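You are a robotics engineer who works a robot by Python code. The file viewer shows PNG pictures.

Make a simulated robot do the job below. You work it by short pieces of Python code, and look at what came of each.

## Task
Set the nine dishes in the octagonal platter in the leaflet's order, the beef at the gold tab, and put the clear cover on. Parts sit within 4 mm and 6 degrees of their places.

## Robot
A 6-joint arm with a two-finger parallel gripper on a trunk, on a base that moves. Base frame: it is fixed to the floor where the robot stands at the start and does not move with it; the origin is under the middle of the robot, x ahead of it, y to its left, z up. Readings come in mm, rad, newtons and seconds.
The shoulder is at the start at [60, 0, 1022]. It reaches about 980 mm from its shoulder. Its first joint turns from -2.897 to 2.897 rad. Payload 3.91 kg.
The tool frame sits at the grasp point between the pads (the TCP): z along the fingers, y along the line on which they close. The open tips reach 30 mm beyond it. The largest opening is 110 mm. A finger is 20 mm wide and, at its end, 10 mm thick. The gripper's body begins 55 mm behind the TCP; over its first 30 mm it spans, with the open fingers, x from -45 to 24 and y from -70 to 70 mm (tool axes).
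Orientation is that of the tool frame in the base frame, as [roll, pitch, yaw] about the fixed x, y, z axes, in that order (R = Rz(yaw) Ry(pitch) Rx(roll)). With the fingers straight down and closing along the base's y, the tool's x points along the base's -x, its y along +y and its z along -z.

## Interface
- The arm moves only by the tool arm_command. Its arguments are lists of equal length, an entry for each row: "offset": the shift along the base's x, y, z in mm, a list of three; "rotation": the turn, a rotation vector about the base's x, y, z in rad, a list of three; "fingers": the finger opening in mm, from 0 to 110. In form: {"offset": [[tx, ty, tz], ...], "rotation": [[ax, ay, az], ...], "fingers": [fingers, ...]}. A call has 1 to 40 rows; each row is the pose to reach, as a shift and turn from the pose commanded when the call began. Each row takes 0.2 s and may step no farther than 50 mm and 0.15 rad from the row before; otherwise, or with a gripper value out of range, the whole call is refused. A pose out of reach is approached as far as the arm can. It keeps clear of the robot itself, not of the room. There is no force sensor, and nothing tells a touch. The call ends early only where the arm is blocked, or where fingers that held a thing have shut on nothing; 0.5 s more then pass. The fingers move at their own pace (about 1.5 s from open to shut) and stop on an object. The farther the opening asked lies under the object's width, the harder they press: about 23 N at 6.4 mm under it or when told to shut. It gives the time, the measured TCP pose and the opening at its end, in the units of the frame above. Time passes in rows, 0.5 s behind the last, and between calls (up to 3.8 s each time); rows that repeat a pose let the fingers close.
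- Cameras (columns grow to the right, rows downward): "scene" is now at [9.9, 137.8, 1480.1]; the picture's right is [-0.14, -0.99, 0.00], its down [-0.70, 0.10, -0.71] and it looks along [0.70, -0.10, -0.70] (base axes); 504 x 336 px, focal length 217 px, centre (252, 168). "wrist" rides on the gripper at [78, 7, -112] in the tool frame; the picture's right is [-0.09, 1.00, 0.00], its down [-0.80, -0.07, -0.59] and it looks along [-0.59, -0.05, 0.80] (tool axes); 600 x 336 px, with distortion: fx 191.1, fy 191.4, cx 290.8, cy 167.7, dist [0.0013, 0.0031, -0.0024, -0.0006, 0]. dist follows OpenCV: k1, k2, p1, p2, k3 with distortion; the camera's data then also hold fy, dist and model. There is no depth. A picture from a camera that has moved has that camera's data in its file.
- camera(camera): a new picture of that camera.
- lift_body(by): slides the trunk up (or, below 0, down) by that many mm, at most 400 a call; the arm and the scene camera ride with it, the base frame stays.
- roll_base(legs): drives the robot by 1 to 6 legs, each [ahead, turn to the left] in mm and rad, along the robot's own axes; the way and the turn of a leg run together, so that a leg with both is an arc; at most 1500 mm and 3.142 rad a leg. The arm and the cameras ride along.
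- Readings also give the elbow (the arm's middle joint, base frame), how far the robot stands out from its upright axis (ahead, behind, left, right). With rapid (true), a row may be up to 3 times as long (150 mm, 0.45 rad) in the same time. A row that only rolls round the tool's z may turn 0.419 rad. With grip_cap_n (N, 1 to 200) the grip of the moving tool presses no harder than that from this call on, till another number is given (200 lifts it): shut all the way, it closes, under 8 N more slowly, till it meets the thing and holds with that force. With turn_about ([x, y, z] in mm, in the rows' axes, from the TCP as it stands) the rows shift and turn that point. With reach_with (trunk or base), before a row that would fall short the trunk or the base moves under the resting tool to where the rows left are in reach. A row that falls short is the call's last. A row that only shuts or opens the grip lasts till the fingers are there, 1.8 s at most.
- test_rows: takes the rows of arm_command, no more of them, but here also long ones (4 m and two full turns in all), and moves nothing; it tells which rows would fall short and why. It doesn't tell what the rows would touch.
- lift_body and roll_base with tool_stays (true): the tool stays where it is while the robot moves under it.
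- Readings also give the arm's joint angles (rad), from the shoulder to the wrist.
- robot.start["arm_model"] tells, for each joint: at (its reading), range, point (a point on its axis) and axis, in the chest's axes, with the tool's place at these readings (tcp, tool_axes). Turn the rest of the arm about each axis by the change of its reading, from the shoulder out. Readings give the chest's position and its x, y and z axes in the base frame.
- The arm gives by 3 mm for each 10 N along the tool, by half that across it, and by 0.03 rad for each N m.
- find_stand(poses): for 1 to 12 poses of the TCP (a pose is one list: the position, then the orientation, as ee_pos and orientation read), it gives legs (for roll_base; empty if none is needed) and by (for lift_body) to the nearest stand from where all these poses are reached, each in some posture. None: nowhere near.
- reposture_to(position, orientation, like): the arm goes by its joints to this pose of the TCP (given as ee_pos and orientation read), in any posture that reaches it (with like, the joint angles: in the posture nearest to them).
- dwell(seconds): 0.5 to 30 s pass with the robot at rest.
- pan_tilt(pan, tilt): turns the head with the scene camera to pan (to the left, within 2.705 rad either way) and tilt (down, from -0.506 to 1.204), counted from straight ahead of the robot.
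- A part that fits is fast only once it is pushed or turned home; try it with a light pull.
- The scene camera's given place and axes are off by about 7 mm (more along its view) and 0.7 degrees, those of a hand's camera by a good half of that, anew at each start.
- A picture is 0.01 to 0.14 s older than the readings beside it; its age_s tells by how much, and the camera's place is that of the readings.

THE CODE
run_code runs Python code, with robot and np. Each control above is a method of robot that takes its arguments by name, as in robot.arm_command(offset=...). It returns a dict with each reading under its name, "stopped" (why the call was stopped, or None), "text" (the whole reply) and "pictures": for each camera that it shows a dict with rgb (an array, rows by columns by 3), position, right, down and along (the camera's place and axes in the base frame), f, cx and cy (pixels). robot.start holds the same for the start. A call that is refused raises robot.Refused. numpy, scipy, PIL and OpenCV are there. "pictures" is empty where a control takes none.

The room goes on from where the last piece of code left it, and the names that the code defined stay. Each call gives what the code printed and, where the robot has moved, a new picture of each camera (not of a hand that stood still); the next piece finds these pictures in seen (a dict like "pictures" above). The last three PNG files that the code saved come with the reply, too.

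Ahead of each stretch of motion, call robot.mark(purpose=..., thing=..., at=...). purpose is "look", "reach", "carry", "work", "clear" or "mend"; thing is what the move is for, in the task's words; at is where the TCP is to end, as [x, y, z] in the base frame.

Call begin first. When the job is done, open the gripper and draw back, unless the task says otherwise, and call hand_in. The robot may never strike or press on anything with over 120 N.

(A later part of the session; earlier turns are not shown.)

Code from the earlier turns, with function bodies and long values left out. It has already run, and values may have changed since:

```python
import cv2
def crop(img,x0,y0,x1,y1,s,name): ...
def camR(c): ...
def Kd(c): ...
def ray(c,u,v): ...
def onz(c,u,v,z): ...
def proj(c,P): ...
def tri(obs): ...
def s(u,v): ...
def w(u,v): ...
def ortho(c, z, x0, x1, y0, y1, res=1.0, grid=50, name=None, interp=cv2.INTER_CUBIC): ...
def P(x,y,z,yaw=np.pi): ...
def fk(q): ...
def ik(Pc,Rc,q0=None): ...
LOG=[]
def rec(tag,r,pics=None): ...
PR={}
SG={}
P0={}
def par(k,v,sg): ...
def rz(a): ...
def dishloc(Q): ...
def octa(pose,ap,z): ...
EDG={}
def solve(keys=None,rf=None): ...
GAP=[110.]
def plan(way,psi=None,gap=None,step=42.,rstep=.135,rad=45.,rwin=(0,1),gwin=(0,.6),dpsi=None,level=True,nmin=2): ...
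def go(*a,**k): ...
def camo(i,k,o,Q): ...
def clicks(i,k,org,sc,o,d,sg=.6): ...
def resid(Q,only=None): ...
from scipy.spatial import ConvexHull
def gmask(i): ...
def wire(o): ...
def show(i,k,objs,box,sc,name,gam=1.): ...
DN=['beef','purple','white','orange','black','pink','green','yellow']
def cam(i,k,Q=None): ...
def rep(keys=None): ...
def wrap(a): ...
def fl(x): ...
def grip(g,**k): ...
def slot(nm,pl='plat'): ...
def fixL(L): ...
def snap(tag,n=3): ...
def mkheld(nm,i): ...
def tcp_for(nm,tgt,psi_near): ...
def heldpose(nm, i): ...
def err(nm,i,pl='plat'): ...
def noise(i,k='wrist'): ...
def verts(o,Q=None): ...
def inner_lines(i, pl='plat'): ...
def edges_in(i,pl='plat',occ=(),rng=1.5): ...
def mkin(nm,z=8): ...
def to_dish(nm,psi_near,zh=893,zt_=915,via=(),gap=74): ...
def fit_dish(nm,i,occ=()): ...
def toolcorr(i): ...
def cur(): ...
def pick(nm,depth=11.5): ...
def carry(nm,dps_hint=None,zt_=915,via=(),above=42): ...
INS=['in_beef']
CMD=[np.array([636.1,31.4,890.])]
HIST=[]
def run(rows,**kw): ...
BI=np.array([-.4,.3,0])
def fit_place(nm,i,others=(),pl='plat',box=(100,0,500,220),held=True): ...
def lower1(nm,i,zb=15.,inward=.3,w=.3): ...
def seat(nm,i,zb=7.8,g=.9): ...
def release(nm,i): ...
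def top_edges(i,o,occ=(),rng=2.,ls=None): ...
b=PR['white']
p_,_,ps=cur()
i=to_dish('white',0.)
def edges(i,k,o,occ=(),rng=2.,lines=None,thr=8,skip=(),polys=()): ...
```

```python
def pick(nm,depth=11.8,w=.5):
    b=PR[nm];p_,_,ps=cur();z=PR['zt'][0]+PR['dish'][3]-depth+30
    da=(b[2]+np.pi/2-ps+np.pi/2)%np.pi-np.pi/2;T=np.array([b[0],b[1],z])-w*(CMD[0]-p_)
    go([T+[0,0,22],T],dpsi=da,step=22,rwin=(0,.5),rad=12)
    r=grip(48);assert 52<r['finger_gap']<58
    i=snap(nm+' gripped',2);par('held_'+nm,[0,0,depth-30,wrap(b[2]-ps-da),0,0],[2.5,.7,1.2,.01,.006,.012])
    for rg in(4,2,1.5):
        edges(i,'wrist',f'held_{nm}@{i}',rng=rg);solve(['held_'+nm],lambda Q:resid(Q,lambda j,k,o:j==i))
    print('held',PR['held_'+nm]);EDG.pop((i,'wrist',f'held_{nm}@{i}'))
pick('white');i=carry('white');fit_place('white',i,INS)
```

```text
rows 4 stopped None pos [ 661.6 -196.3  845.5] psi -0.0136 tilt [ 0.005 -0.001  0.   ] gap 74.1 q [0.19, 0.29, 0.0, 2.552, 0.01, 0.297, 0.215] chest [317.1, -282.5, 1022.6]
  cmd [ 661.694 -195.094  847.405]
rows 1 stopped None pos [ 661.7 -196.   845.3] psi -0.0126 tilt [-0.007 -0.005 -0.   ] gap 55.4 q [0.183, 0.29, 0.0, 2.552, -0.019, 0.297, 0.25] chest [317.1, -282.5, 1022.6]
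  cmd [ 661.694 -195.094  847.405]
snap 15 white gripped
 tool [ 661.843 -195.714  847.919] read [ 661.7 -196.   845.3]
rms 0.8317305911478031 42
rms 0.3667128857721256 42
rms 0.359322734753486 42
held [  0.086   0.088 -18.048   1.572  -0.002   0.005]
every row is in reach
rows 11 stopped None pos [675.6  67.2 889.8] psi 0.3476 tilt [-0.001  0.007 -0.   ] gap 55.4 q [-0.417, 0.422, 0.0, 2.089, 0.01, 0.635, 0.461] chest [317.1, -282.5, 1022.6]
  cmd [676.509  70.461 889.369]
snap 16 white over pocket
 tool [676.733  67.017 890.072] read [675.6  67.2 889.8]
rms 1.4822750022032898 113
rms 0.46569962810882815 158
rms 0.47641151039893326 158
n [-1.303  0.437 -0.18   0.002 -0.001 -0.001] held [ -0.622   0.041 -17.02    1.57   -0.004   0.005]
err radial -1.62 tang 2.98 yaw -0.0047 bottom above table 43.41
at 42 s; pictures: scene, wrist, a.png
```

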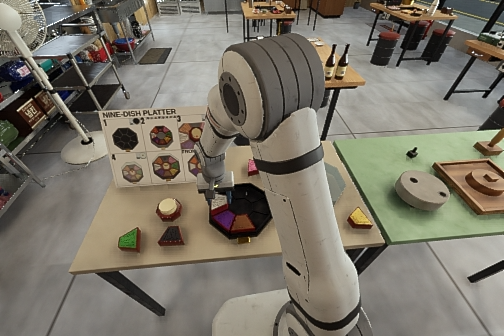

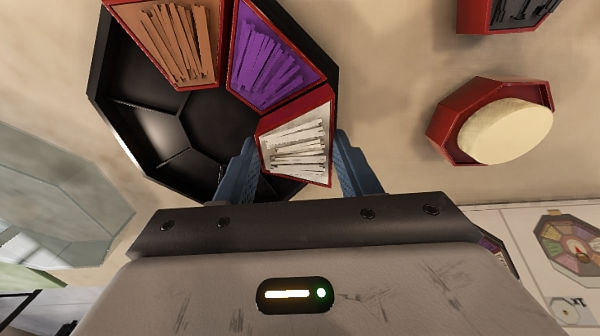

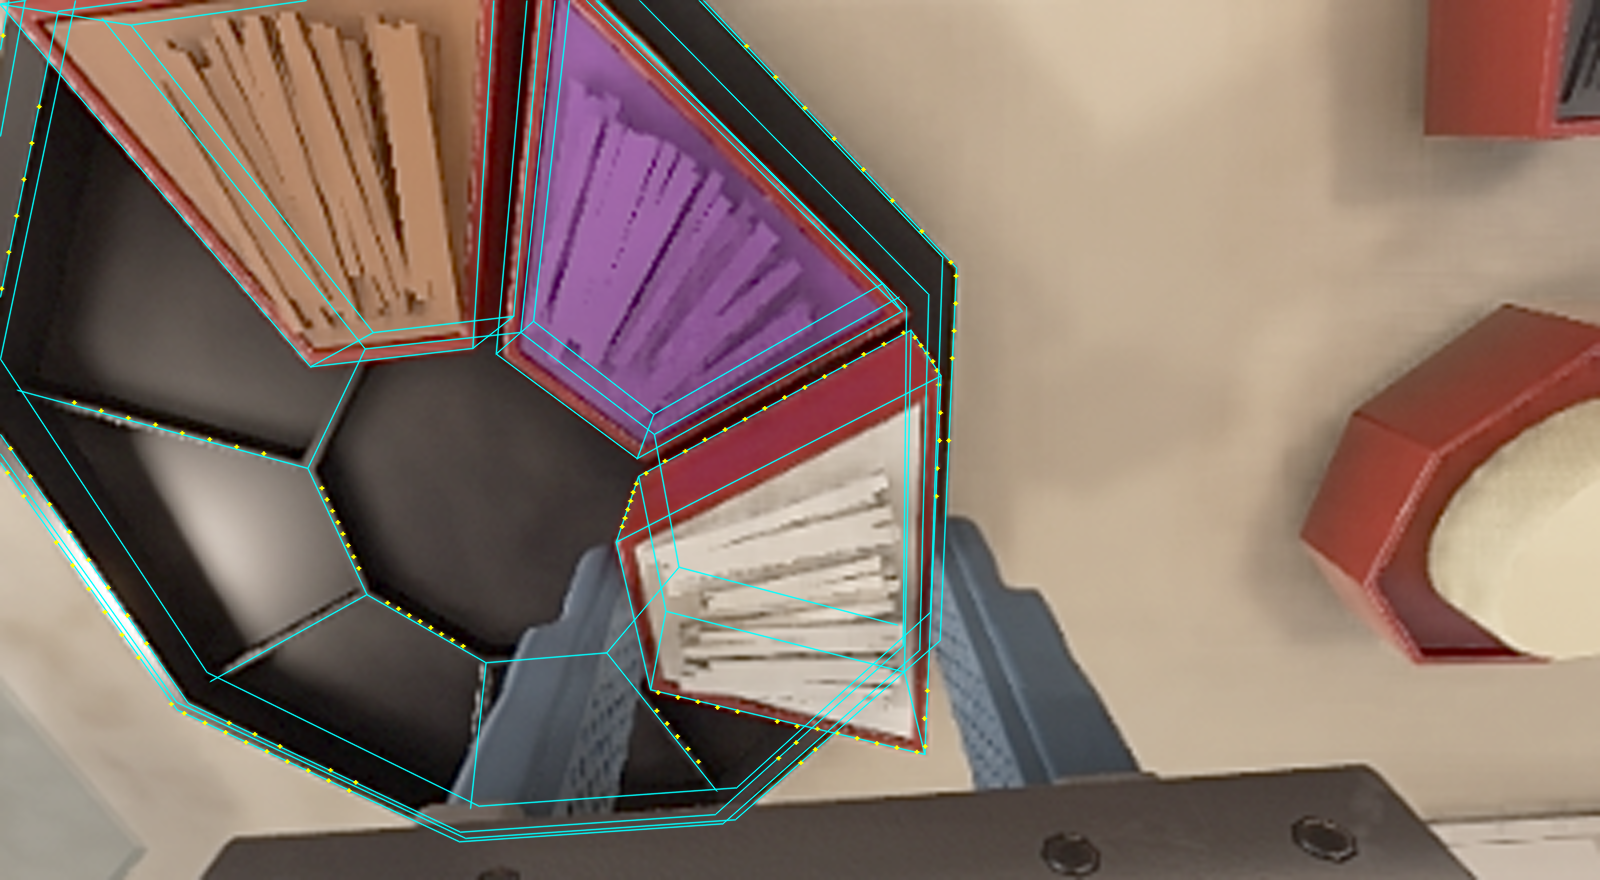

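```python
i=lower1('white',16)
d,da,t=err('white',i)
if np.linalg.norm(d)<3.5 and heldpose('white',i)[2]-PR['zt'][0]<18: i=seat('white',i)
```

```text
err radial -1.62 tang 2.98 yaw -0.0047 bottom above table 43.41
true-cmd [-1.001 -2.853  0.608]
rows 5 stopped None pos [678.3  70.  860.4] psi 0.3596 tilt [ 0.002 -0.     0.   ] gap 55.4 q [-0.421, 0.483, 0.0, 2.094, 0.002, 0.56, 0.463] chest [317.2, -282.4, 1022.6]
  cmd [678.671  71.779 860.962]
snap 17 white over dividers
 tool [677.264  70.959 860.952] read [678.3  70.  860.4]
rms 0.4933591369556777 99
rms 0.5411861543649351 159
rms 0.5413451581633993 159
n [-0.234 -1.171  0.167  0.    -0.001  0.004] held [ -0.622   0.041 -17.02    1.57   -0.004   0.005]
err radial 0.13 tang 0.22 yaw 0.0074 bottom above table 14.65
true-cmd [-1.582 -1.691  0.263]
err radial 0.13 tang 0.22 yaw 0.0074 bottom above table 14.65
err radial 0.13 tang 0.22 yaw 0.0074 bottom above table 14.65
rows 3 stopped None pos [678.   69.8 855.2] psi 0.3506 tilt [-0.006 -0.002  0.   ] gap 55.4 q [-0.424, 0.497, 0.0, 2.091, -0.009, 0.553, 0.483] chest [317.0, -282.6, 1022.7]
  cmd [678.898  71.741 854.115]
snap 18 white seated
 tool [678.07   70.793 855.181] read [678.   69.8 855.2]
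rms 0.7465644209989704 99
rms 0.540542562347147 158
rms 0.5396177853122476 158
n [-1.007 -0.443  0.64   0.    -0.001  0.002] held [ -0.622   0.041 -17.02    1.57   -0.004   0.005]
err radial 0.19 tang 0.13 yaw -0.0012 bottom above table 9.29
true-cmd [-1.817 -1.217  1.754]
at 44 s; pictures: scene, wrist, a.png
```

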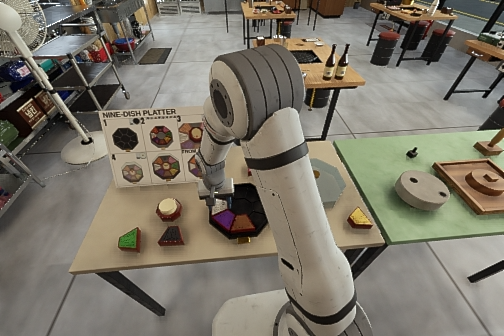

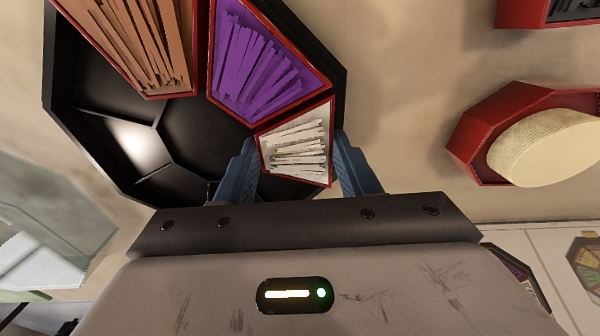

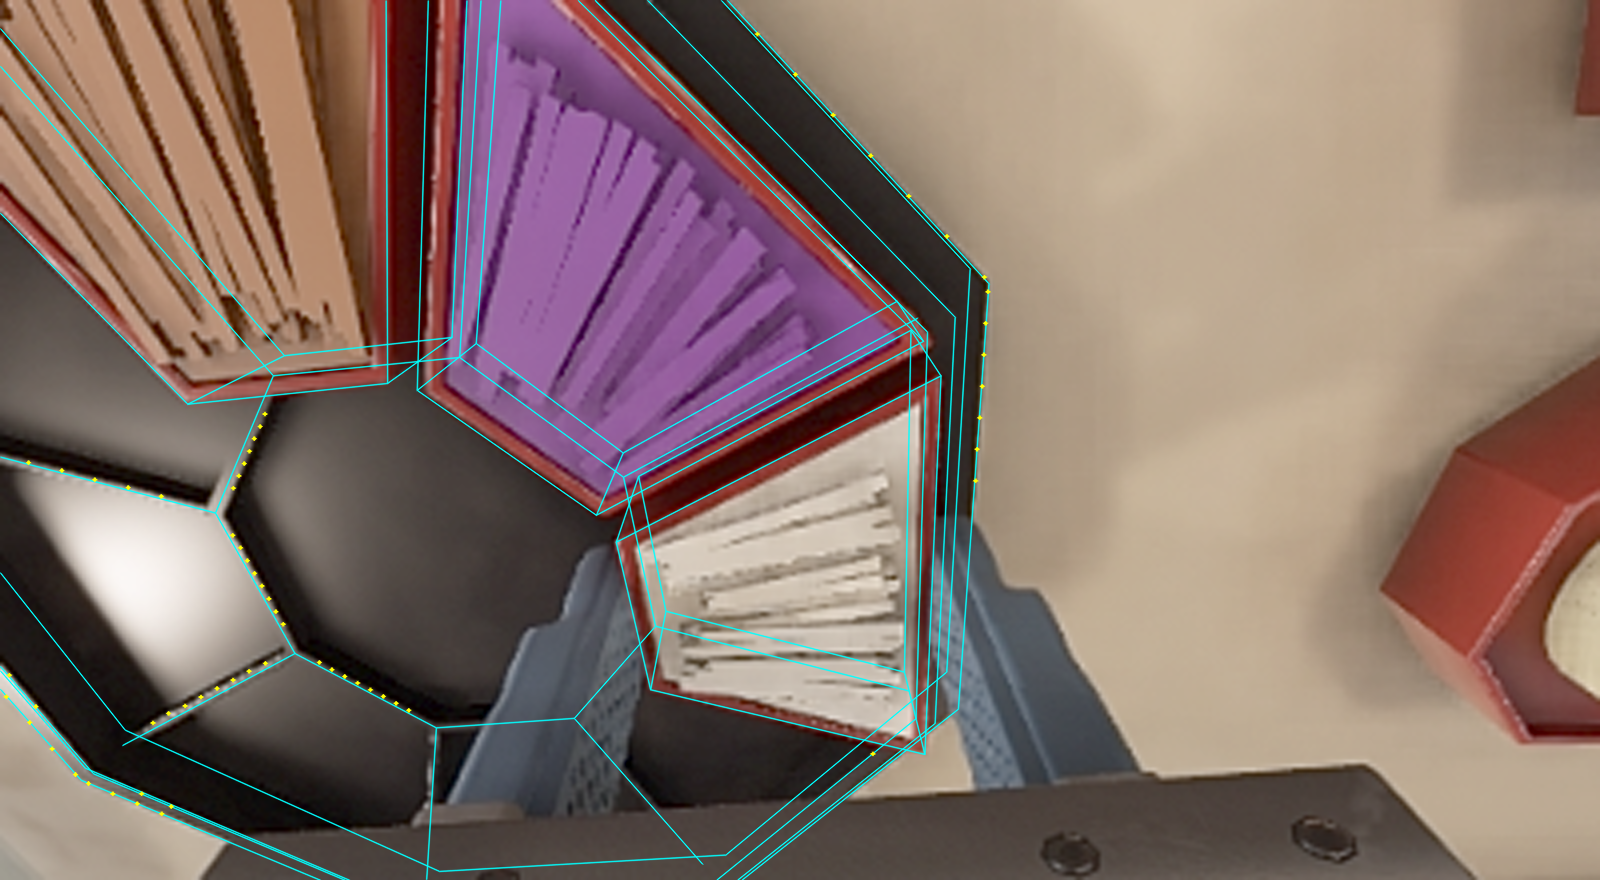

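```python
release('white',18);i=to_dish('orange',0.6);fit_dish('orange',i)
```

```text
rows 1 stopped None pos [679.2  68.8 855.2] psi 0.3486 tilt [-0.001  0.001  0.   ] gap 64.8 q [-0.421, 0.496, 0.0, 2.094, -0.002, 0.552, 0.473] chest [317.1, -282.7, 1022.6]
  cmd [678.898  71.741 854.115]
every row is in reach
rows 13 stopped None pos [1018.   -88.3  891.1] psi 0.6566 tilt [-0.004 -0.008 -0.   ] gap 74.1 q [0.14, 0.866, 0.0, 1.239, -0.005, 1.03, -0.394] chest [317.3, -282.5, 1022.6]
  cmd [1020.     -86.827  891.915]
snap 19 above orange
 tool [1016.272  -87.459  891.306] read [1018.   -88.3  891.1]
before [1020.302  -89.768    2.229]
rms 0.7831125714580189 255
rms 0.7636003683114515 252
rms 0.7532754526151467 250
after [1020.33   -89.751    2.235] [0.077 0.065 0.002] n [ 0.634 -0.562  0.56   0.    -0.    -0.002]
Traceback (most recent call last):
  File "code30", line 2, in <module>
    release('white',18);i=to_dish('orange',0.6);fit_dish('orange',i)
                                                ~~~~~~~~^^^^^^^^^^^^
  File "code22", line 15, in fit_dish
    show(i,'wrist',ONT,(100,0,500,220),4,'a.png')
    ~~~~^^^^^^^^^^^^^^^^^^^^^^^^^^^^^^^^^^^^^^^^^
  File "code10", line 108, in show
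    for a,b in wire(o): cv2.line(im,T(V[a]),T(V[b]),(0,255,255),1,cv2.LINE_AA,4)
                        ~~~~~~~~^^^^^^^^^^^^^^^^^^^^^^^^^^^^^^^^^^^^^^^^^^^^^^^^
cv2.error: OpenCV(4.12.0) :-1: error: (-5:Bad argument) in function 'line'
> Overload resolution failed:
>  - Can't parse 'pt2'. Sequence item with index 0 has a wrong type
>  - Can't parse 'pt2'. Sequence item with index 0 has a wrong type
at 48 s; pictures: scene, wrist
```

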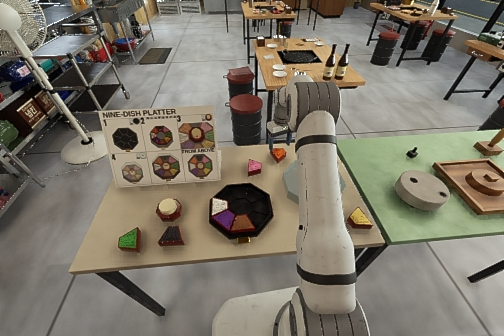

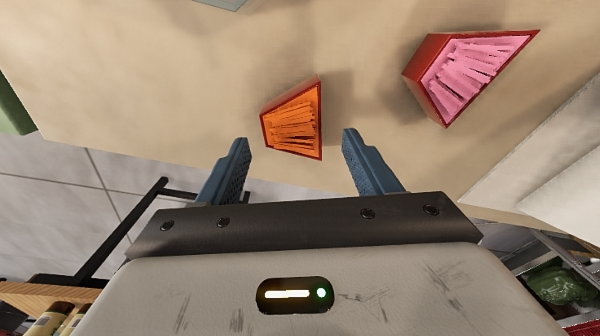

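```python
_show=show
def show(i,k,objs,*a,**kw):
    _show(i,k,[o for o in objs if np.abs(proj(camo(i,k,o,PR),verts(o))).max()<5000],*a,**kw)
pick('orange');i=carry('orange');fit_place('orange',i,INS)
```

```text
rows 4 stopped None pos [1021.6  -90.4  847.3] psi 0.6646 tilt [ 0.003  0.005 -0.   ] gap 74.1 q [0.148, 0.935, 0.0, 1.23, 0.005, 0.979, -0.415] chest [317.1, -282.4, 1022.6]
  cmd [1021.823  -89.111  847.767]
rows 1 stopped None pos [1021.6  -90.7  847.3] psi 0.6646 tilt [ 0.003  0.005 -0.   ] gap 55.3 q [0.148, 0.934, 0.0, 1.234, 0.005, 0.977, -0.415] chest [317.2, -282.5, 1022.6]
  cmd [1021.823  -89.111  847.767]
snap 20 orange gripped
 tool [1020.424  -89.872  848.624] read [1021.6  -90.7  847.3]
rms 0.7475867814429215 45
rms 0.6302976561638832 44
rms 0.619171930245174 44
held [  1.488   0.161 -19.014   1.576  -0.003   0.005]
every row is in reach
rows 13 stopped None pos [731.1  68.5 889.3] psi -0.4376 tilt [-0.011  0.002 -0.   ] gap 55.2 q [-0.34, 0.494, 0.0, 1.955, -0.01, 0.7, 1.189] chest [317.1, -282.4, 1022.6]
  cmd [732.75   68.967 889.992]
snap 21 orange over pocket
 tool [731.423  70.196 890.966] read [731.1  68.5 889.3]
rms 0.8907103568021273 84
rms 0.6938859895639513 128
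rms 0.7014866160347624 128
n [-0.541 -0.886 -0.393 -0.    -0.001 -0.   ] held [  1.02    0.392 -18.008   1.563  -0.01    0.021]
err radial 0.36 tang 1.71 yaw -0.0110 bottom above table 43.08
at 53 s; pictures: scene, wrist, a.png
```

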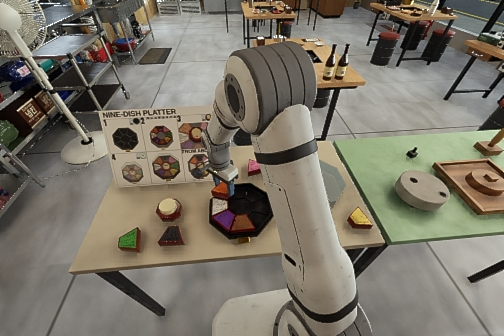

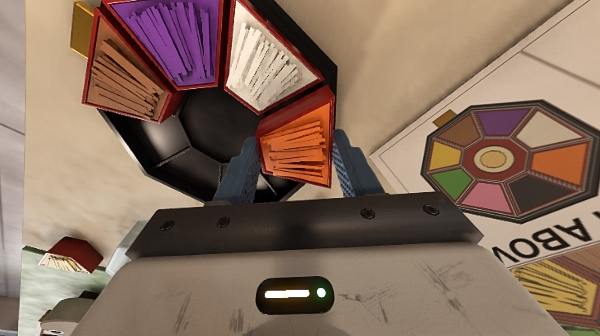

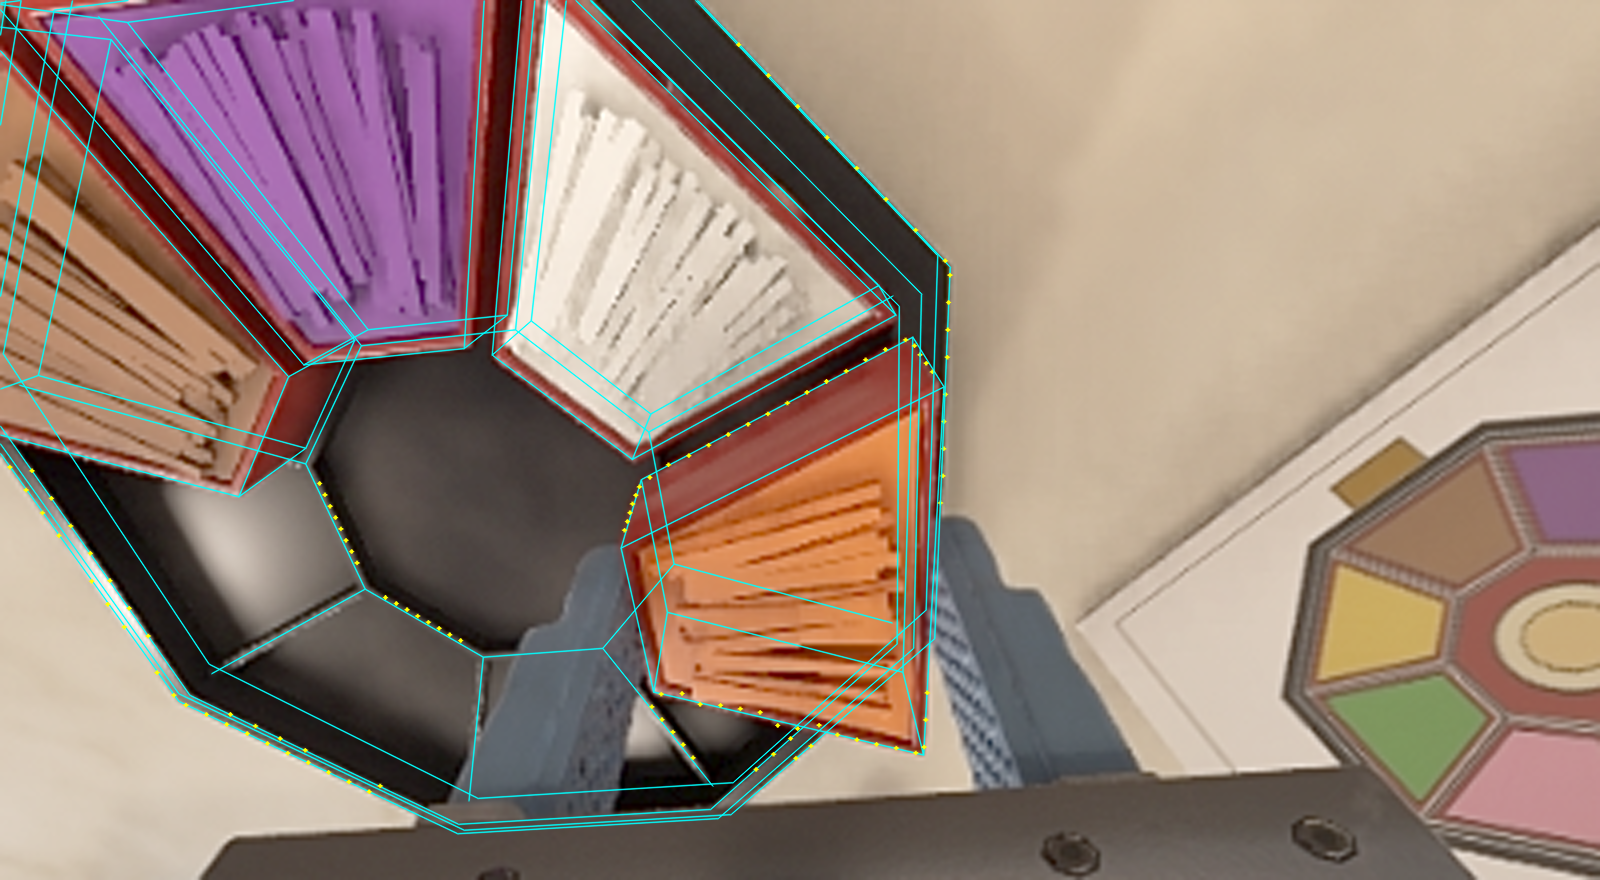

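```python
def tight(nm):
    k='held_'+nm;P0[k][[1,3,4,5]]=[.1,np.sign(P0[k][3])*np.pi/2,-.002,.003];SG[k][:]=[2.5,.15,1.2,.002,.002,.005]
def place(nm,i):
    i=lower1(nm,i);d,da,t=err(nm,i)
    if np.linalg.norm(d)<3.5 and heldpose(nm,i)[2]-PR['zt'][0]<18: i=seat(nm,i,zb=8.2)
    return i
tight('orange');fit_place('orange',21,INS);i=place('orange',21)
```

```text
rms 1.2517953547055876 89
rms 0.7002292830572034 126
rms 0.6328301944744534 126
n [-0.531 -0.88  -0.393 -0.    -0.001 -0.   ] held [  0.88    0.136 -18.453   1.57   -0.003   0.005]
err radial 0.31 tang 1.36 yaw -0.0043 bottom above table 42.63
err radial 0.31 tang 1.36 yaw -0.0043 bottom above table 42.63
true-cmd [-1.78   0.312  0.644]
rows 5 stopped None pos [732.   66.5 862.8] psi -0.4376 tilt [-0.001 -0.004  0.   ] gap 55.2 q [-0.335, 0.539, 0.0, 1.979, -0.005, 0.618, 1.178] chest [317.4, -282.3, 1022.6]
  cmd [733.313  67.853 862.361]
snap 22 orange over dividers
 tool [730.449  66.611 862.042] read [732.   66.5 862.8]
rms 0.8916764627411187 81
rms 0.6844940750425721 122
rms 0.6839645344035009 122
n [ 0.485  0.099  0.321 -0.     0.     0.004] held [  0.88    0.136 -18.454   1.57   -0.003   0.005]
err radial -1.17 tang 0.23 yaw -0.0027 bottom above table 14.36
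true-cmd [-2.252 -0.902  0.001]
err radial -1.17 tang 0.23 yaw -0.0027 bottom above table 14.36
err radial -1.17 tang 0.23 yaw -0.0027 bottom above table 14.36
rows 4 stopped None pos [732.   66.5 856.9] psi -0.4296 tilt [ 0.001 -0.005  0.   ] gap 55.2 q [-0.337, 0.552, 0.0, 1.979, -0.005, 0.606, 1.171] chest [317.1, -282.5, 1022.7]
  cmd [733.945  68.725 856.204]
snap 23 orange seated
 tool [731.251  67.149 856.767] read [732.   66.5 856.9]
rms 1.1624843115283812 86
rms 0.6931444469665176 121
rms 0.693058205495106 120
n [-0.498  0.756 -0.138 -0.     0.     0.004] held [  0.88    0.136 -18.454   1.57   -0.003   0.005]
err radial -0.08 tang 0.96 yaw 0.0059 bottom above table 8.61
true-cmd [-3.071 -0.561  0.416]
at 56 s; pictures: scene, wrist, a.png
```

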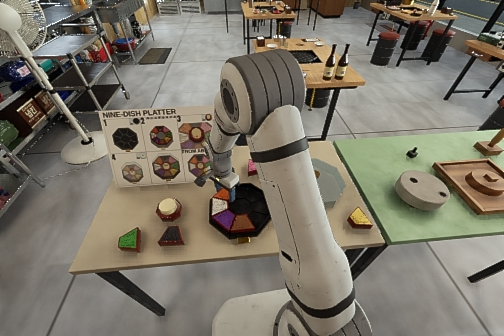

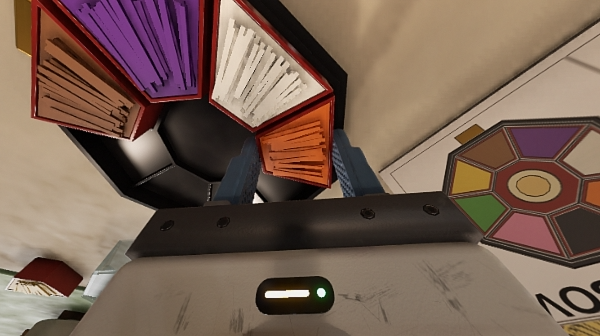

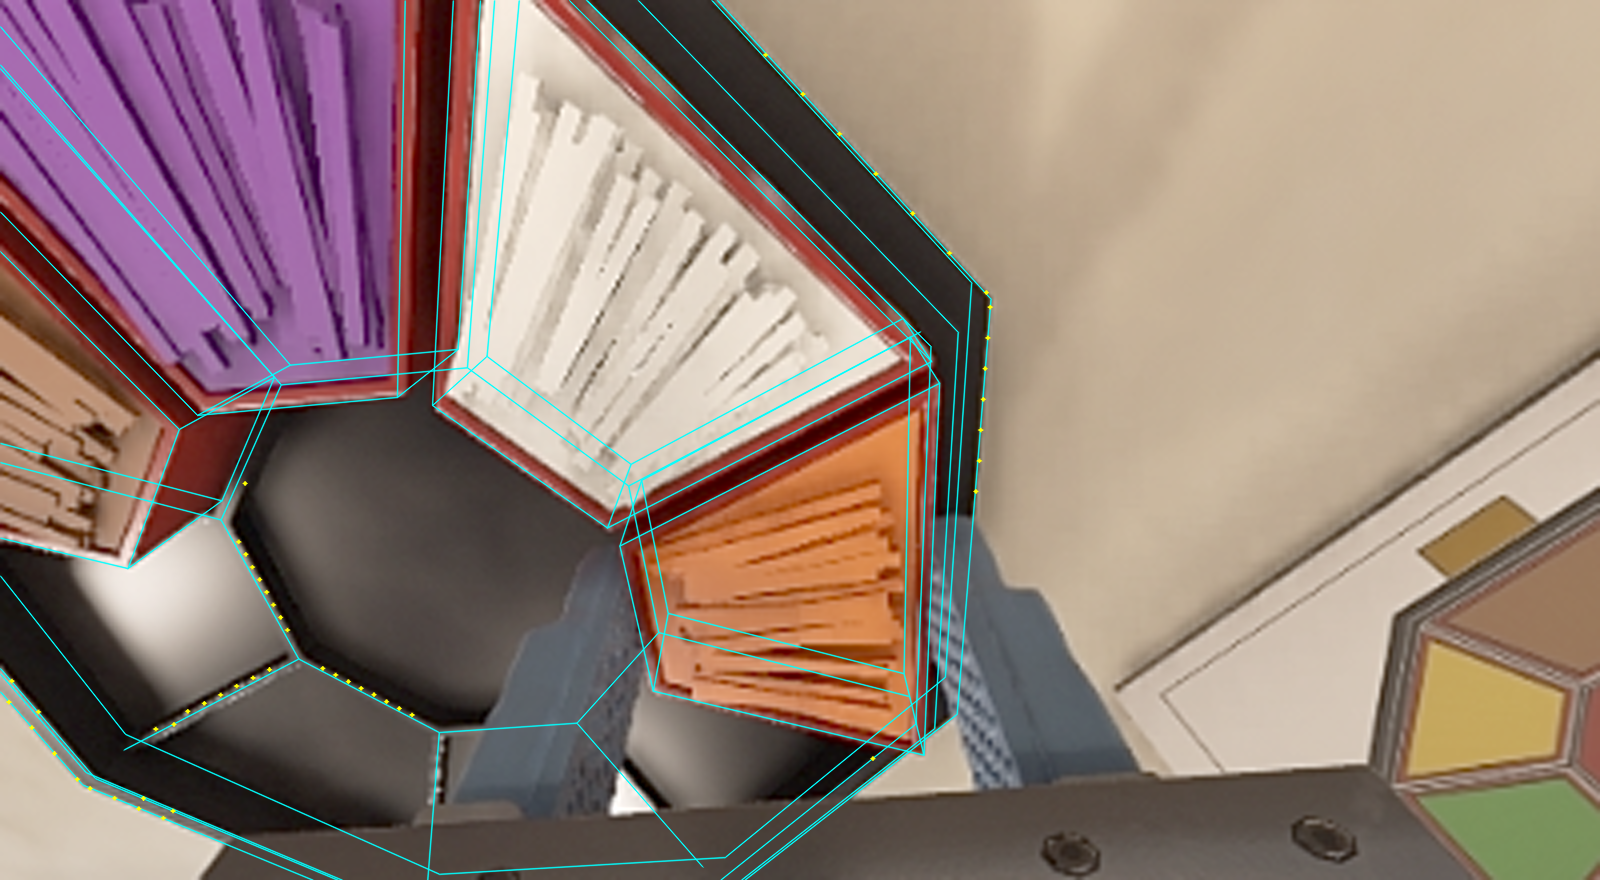

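```python
_plan=plan
def plan(*a,**k):
    rows=_plan(*a,**k);prev=np.zeros(3)
    for j,v in enumerate(rows['rotation']):
        v=np.array(v)
        if np.linalg.norm(v-prev)>3: v=v-2*np.pi*v/np.linalg.norm(v)
        rows['rotation'][j]=fl(v);prev=v
    return rows
release('orange',23);i=to_dish('black',-1.27);fit_dish('black',i)
```

```text
rows 1 stopped None pos [732.1  66.6 856.6] psi -0.4296 tilt [ 0.001 -0.004  0.   ] gap 65.1 q [-0.337, 0.553, 0.0, 1.977, -0.003, 0.606, 1.169] chest [317.1, -282.5, 1022.6]
  cmd [733.945  68.725 856.204]
every row is in reach
rows 10 stopped None pos [543.2 189.3 892.6] psi -1.2756 tilt [ 0.004 -0.    -0.   ] gap 74.2 q [-0.805, 0.471, 0.0, 1.986, 0.002, 0.681, 2.482] chest [317.0, -282.5, 1022.6]
  cmd [543.492 189.884 892.604]
snap 24 above black
 tool [542.232 189.522 892.959] read [543.2 189.3 892.6]
before [541.647 187.759  -2.843]
rms 0.7144774296087804 244
rms 0.6797318963275446 242
rms 0.6632423479958512 243
after [541.648 187.753  -2.843] [0.053 0.091 0.002] n [ 0.183  0.507  0.432  0.    -0.    -0.   ]
at 59 s; pictures: scene, wrist, a.png
```

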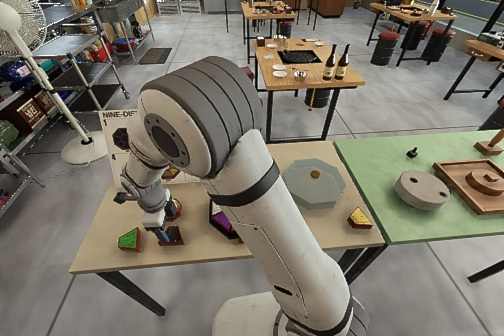

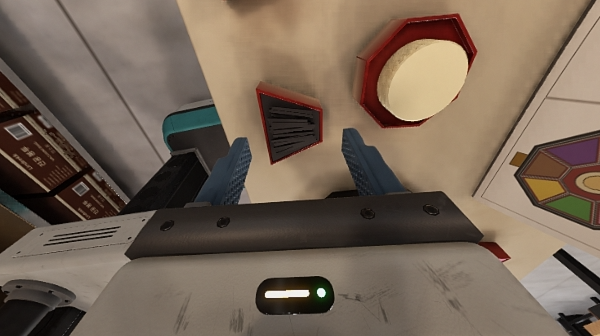

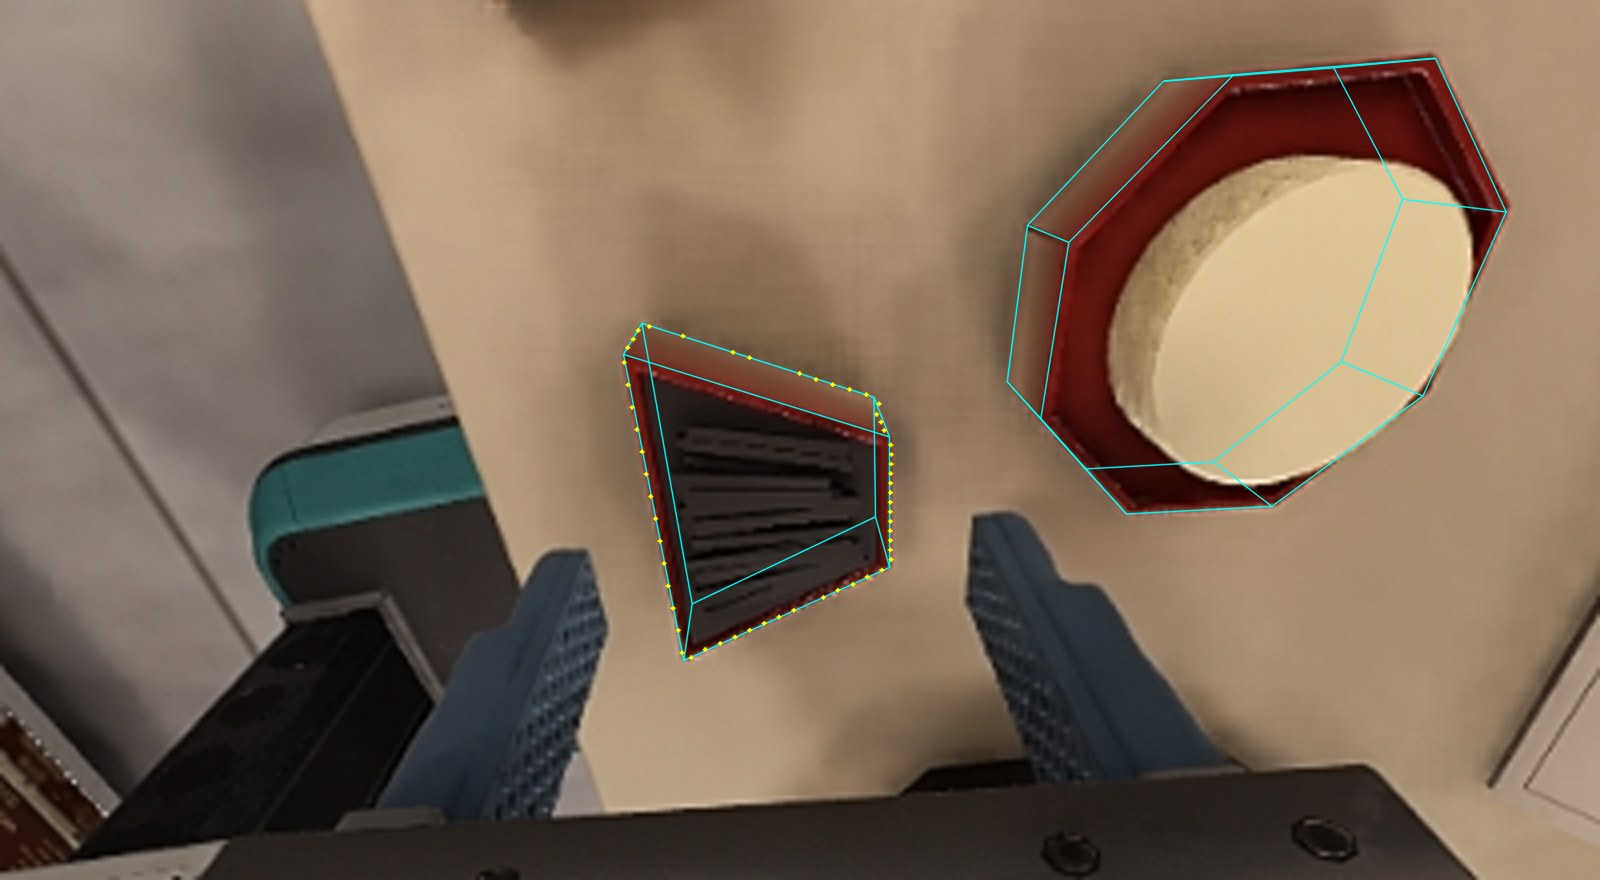

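```python
pick('black');tight('black');i=carry('black',dps_hint=3.19);fit_place('black',i,INS,box=(170,0,570,220))
```

```text
rows 4 stopped None pos [539.9 187.3 847.1] psi -1.2686 tilt [ 0.    -0.001  0.   ] gap 74.2 q [-0.808, 0.553, 0.0, 2.011, -0.002, 0.578, 2.482] chest [317.0, -282.5, 1022.6]
  cmd [542.181 187.677 847.365]
rows 1 stopped None pos [540.3 187.7 846.7] psi -1.2686 tilt [ 0.    -0.001  0.   ] gap 55.4 q [-0.808, 0.555, 0.0, 2.009, -0.002, 0.578, 2.482] chest [317.1, -282.5, 1022.7]
  cmd [542.181 187.677 847.365]
snap 25 black gripped
 tool [540.615 187.314 847.702] read [540.3 187.7 846.7]
rms 0.4566320103700258 45
rms 0.4758932219595381 45
rms 0.4764985012838983 45
held [  0.867  -0.159 -18.661  -1.575   0.002   0.004]
every row is in reach
rows 27 stopped None pos [772.1  25.2 888.6] psi 1.9296 tilt [ 0.    -0.004  0.   ] gap 55.3 q [-0.22, 0.499, 0.0, 1.951, -0.003, 0.689, -1.307] chest [317.1, -282.6, 1022.7]
  cmd [772.547  26.002 890.158]
snap 26 black over pocket
 tool [770.734  26.72  888.695] read [772.1  25.2 888.6]
rms 0.9362210462148669 74
rms 0.6410997963893686 92
rms 0.6051198937838798 91
n [ 0.516 -1.46   0.984 -0.    -0.    -0.002] held [  0.16    0.185 -17.659  -1.572  -0.002   0.002]
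err radial 0.06 tang -1.32 yaw 0.0026 bottom above table 42.43
at 67 s; pictures: scene, wrist, a.png
```

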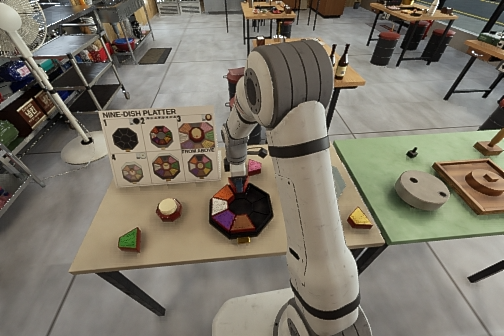

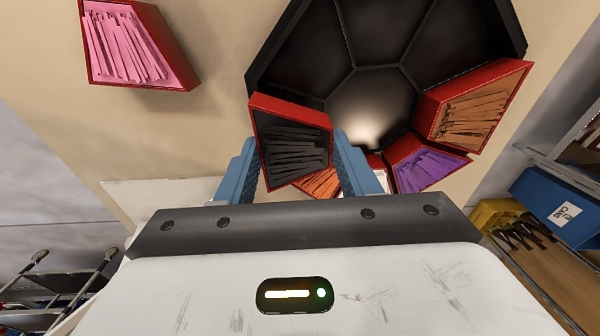

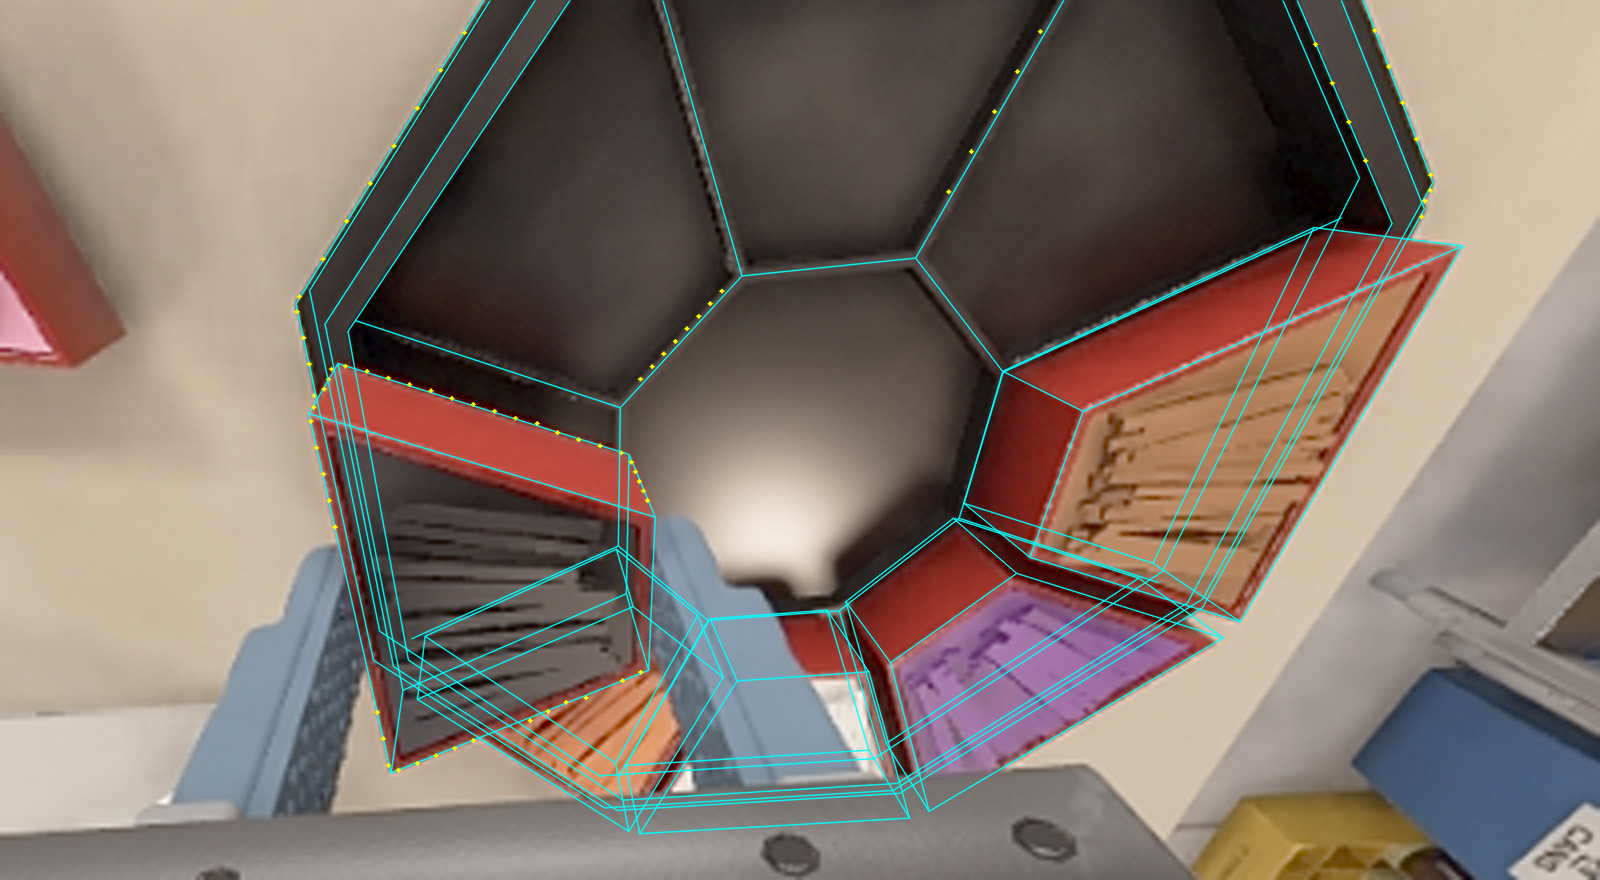

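```python
i=place('black',26)
```

```text
err radial 0.06 tang -1.32 yaw 0.0026 bottom above table 42.43
true-cmd [-1.169 -0.746 -0.508]
rows 5 stopped None pos [770.7  27.3 861.8] psi 1.9276 tilt [-0.001 -0.004  0.   ] gap 55.3 q [-0.222, 0.548, 0.0, 1.96, -0.003, 0.63, -1.304] chest [317.3, -282.4, 1022.6]
  cmd [771.523  26.801 862.725]
snap 27 black over dividers
 tool [769.589  27.961 862.835] read [770.7  27.3 861.8]
rms 0.7358944085121404 73
rms 0.7822567093172801 97
rms 0.7885178395257426 105
n [ 1.284 -1.781  0.023  0.001 -0.002  0.   ] held [  0.16    0.185 -17.659  -1.572  -0.002   0.002]
err radial 0.10 tang -0.15 yaw 0.0033 bottom above table 15.66
true-cmd [-0.461 -0.543  0.147]
err radial 0.10 tang -0.15 yaw 0.0033 bottom above table 15.66
err radial 0.10 tang -0.15 yaw 0.0033 bottom above table 15.66
rows 3 stopped None pos [771.8  25.8 855.3] psi 1.9276 tilt [ 0.    -0.004  0.   ] gap 55.3 q [-0.22, 0.56, 0.0, 1.965, 0.0, 0.613, -1.307] chest [317.2, -282.3, 1022.6]
  cmd [771.394  26.899 855.269]
snap 28 black seated
 tool [770.783  26.915 855.783] read [771.8  25.8 855.3]
rms 0.6491079241851897 72
rms 0.6926831870146937 100
rms 0.7042924302633488 100
n [-0.394 -1.666  0.347 -0.001 -0.002 -0.002] held [  0.16    0.185 -17.659  -1.572  -0.002   0.002]
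err radial -0.55 tang -1.15 yaw 0.0017 bottom above table 8.84
true-cmd [-0.716 -1.675  0.783]
at 69 s; pictures: scene, wrist, a.png
```

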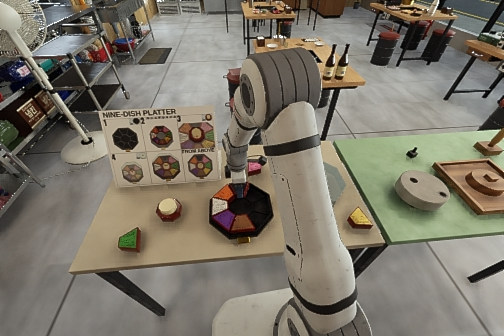

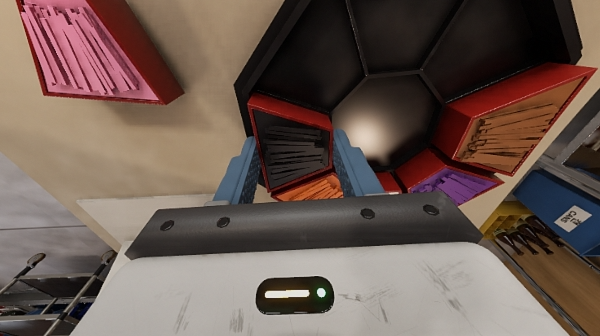

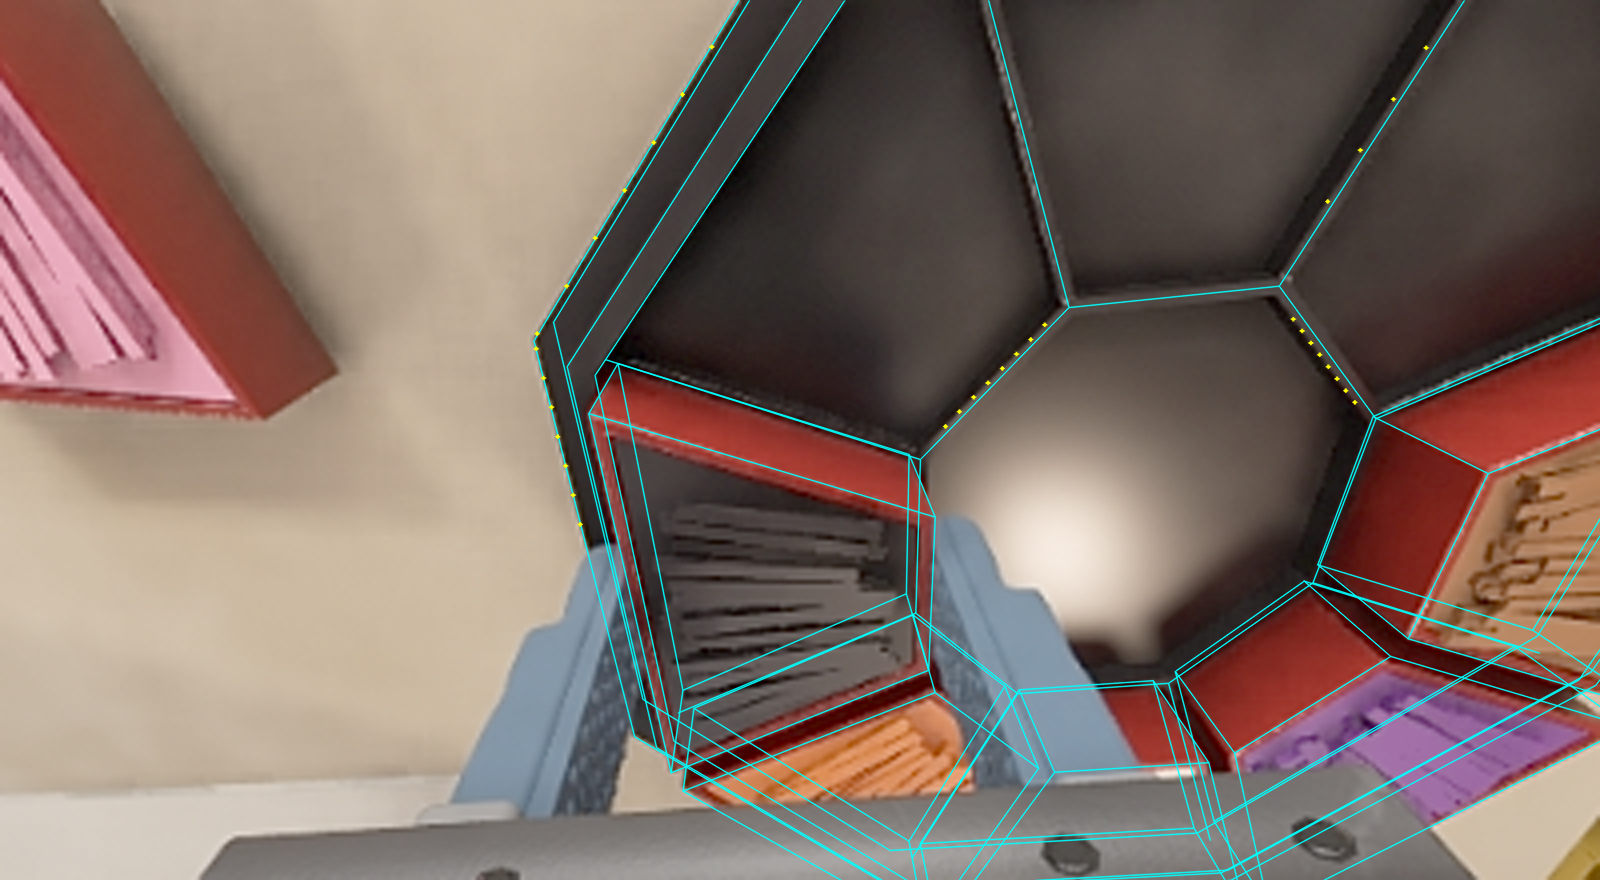

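```python
release('black',28);i=to_dish('pink',3.34,zt_=908);fit_dish('pink',i)
```

```text
rows 1 stopped None pos [772.1  25.7 854.9] psi 1.9256 tilt [ 0.004 -0.001 -0.   ] gap 65.1 q [-0.218, 0.562, 0.0, 1.963, 0.003, 0.613, -1.309] chest [317.2, -282.4, 1022.6]
  cmd [771.394  26.899 855.269]
every row is in reach
rows 13 stopped None pos [907.8  -1.  892.2] psi -2.9516 tilt [-0.    -0.001 -0.   ] gap 74.2 q [-0.047, 0.696, 0.0, 1.567, 0.002, 0.878, -2.885] chest [317.2, -282.4, 1022.6]
  cmd [909.024  -1.062 893.369]
snap 29 above pink
 tool [907.773  -0.115 893.19 ] read [907.8  -1.  892.2]
before [909.73   -2.261   1.764]
rms 0.7134531547392239 514
rms 0.7128034036732188 513
rms 0.7108932273440015 512
after [909.726  -2.259   1.764] [0.057 0.032 0.001] n [ 0.959 -0.981  0.167 -0.001 -0.     0.   ]
at 73 s; pictures: scene, wrist, a.png
```

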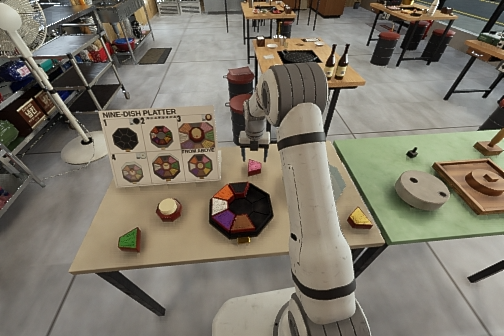

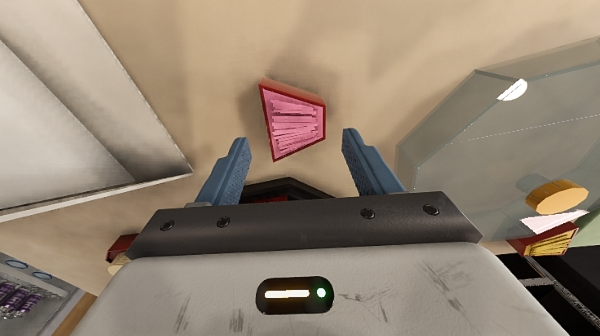

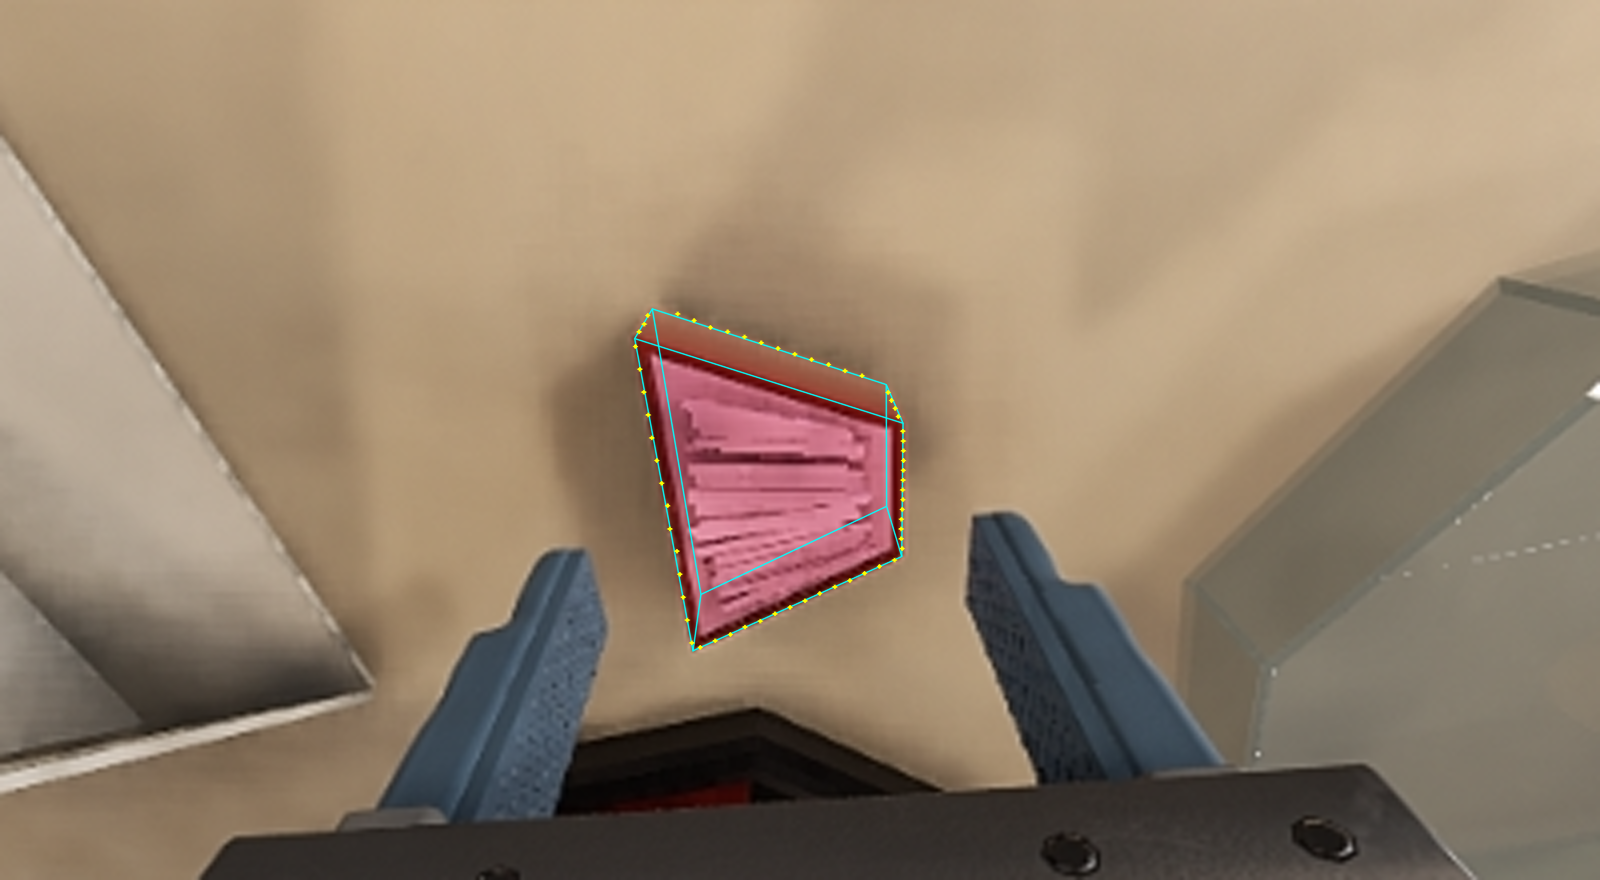

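```python
pick('pink');tight('pink');i=carry('pink',zt_=910);fit_place('pink',i,INS,box=(170,0,570,220))
```

```text
rows 4 stopped None pos [909.7  -2.9 848.8] psi -2.9516 tilt [-0.    -0.001 -0.   ] gap 74.2 q [-0.044, 0.763, 0.0, 1.581, 0.002, 0.798, -2.887] chest [317.3, -282.4, 1022.6]
  cmd [909.853  -2.204 847.773]
rows 1 stopped None pos [908.   -3.5 848.3] psi -2.9436 tilt [-0.002  0.005  0.   ] gap 55.1 q [-0.044, 0.761, 0.0, 1.583, 0.0, 0.798, -2.896] chest [317.3, -282.4, 1022.6]
  cmd [909.853  -2.204 847.773]
snap 30 pink gripped
 tool [908.326  -3.062 849.228] read [908.   -3.5 848.3]
rms 0.6300473479291722 44
rms 0.46371166377999856 44
rms 0.46405867546532903 44
held [ -0.825  -0.019 -19.445  -1.573   0.001   0.002]
every row is in reach
rows 19 stopped None pos [769.9 -28.8 889.8] psi 1.1376 tilt [-0.001  0.008 -0.   ] gap 55.1 q [-0.124, 0.447, 0.0, 2.044, 0.003, 0.656, -0.616] chest [317.1, -282.5, 1022.6]
  cmd [770.451 -27.934 889.823]
snap 31 pink over pocket
 tool [770.079 -27.434 890.443] read [769.9 -28.8 889.8]
rms 1.2001651684369092 69
rms 0.6790311223145753 73
rms 0.6307034417593567 73
n [-0.515 -0.976 -0.269 -0.     0.     0.002] held [ -1.39   -0.052 -20.002  -1.571  -0.002   0.006]
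err radial 0.10 tang -0.35 yaw -0.0001 bottom above table 40.60
at 80 s; pictures: scene, wrist, a.png
```

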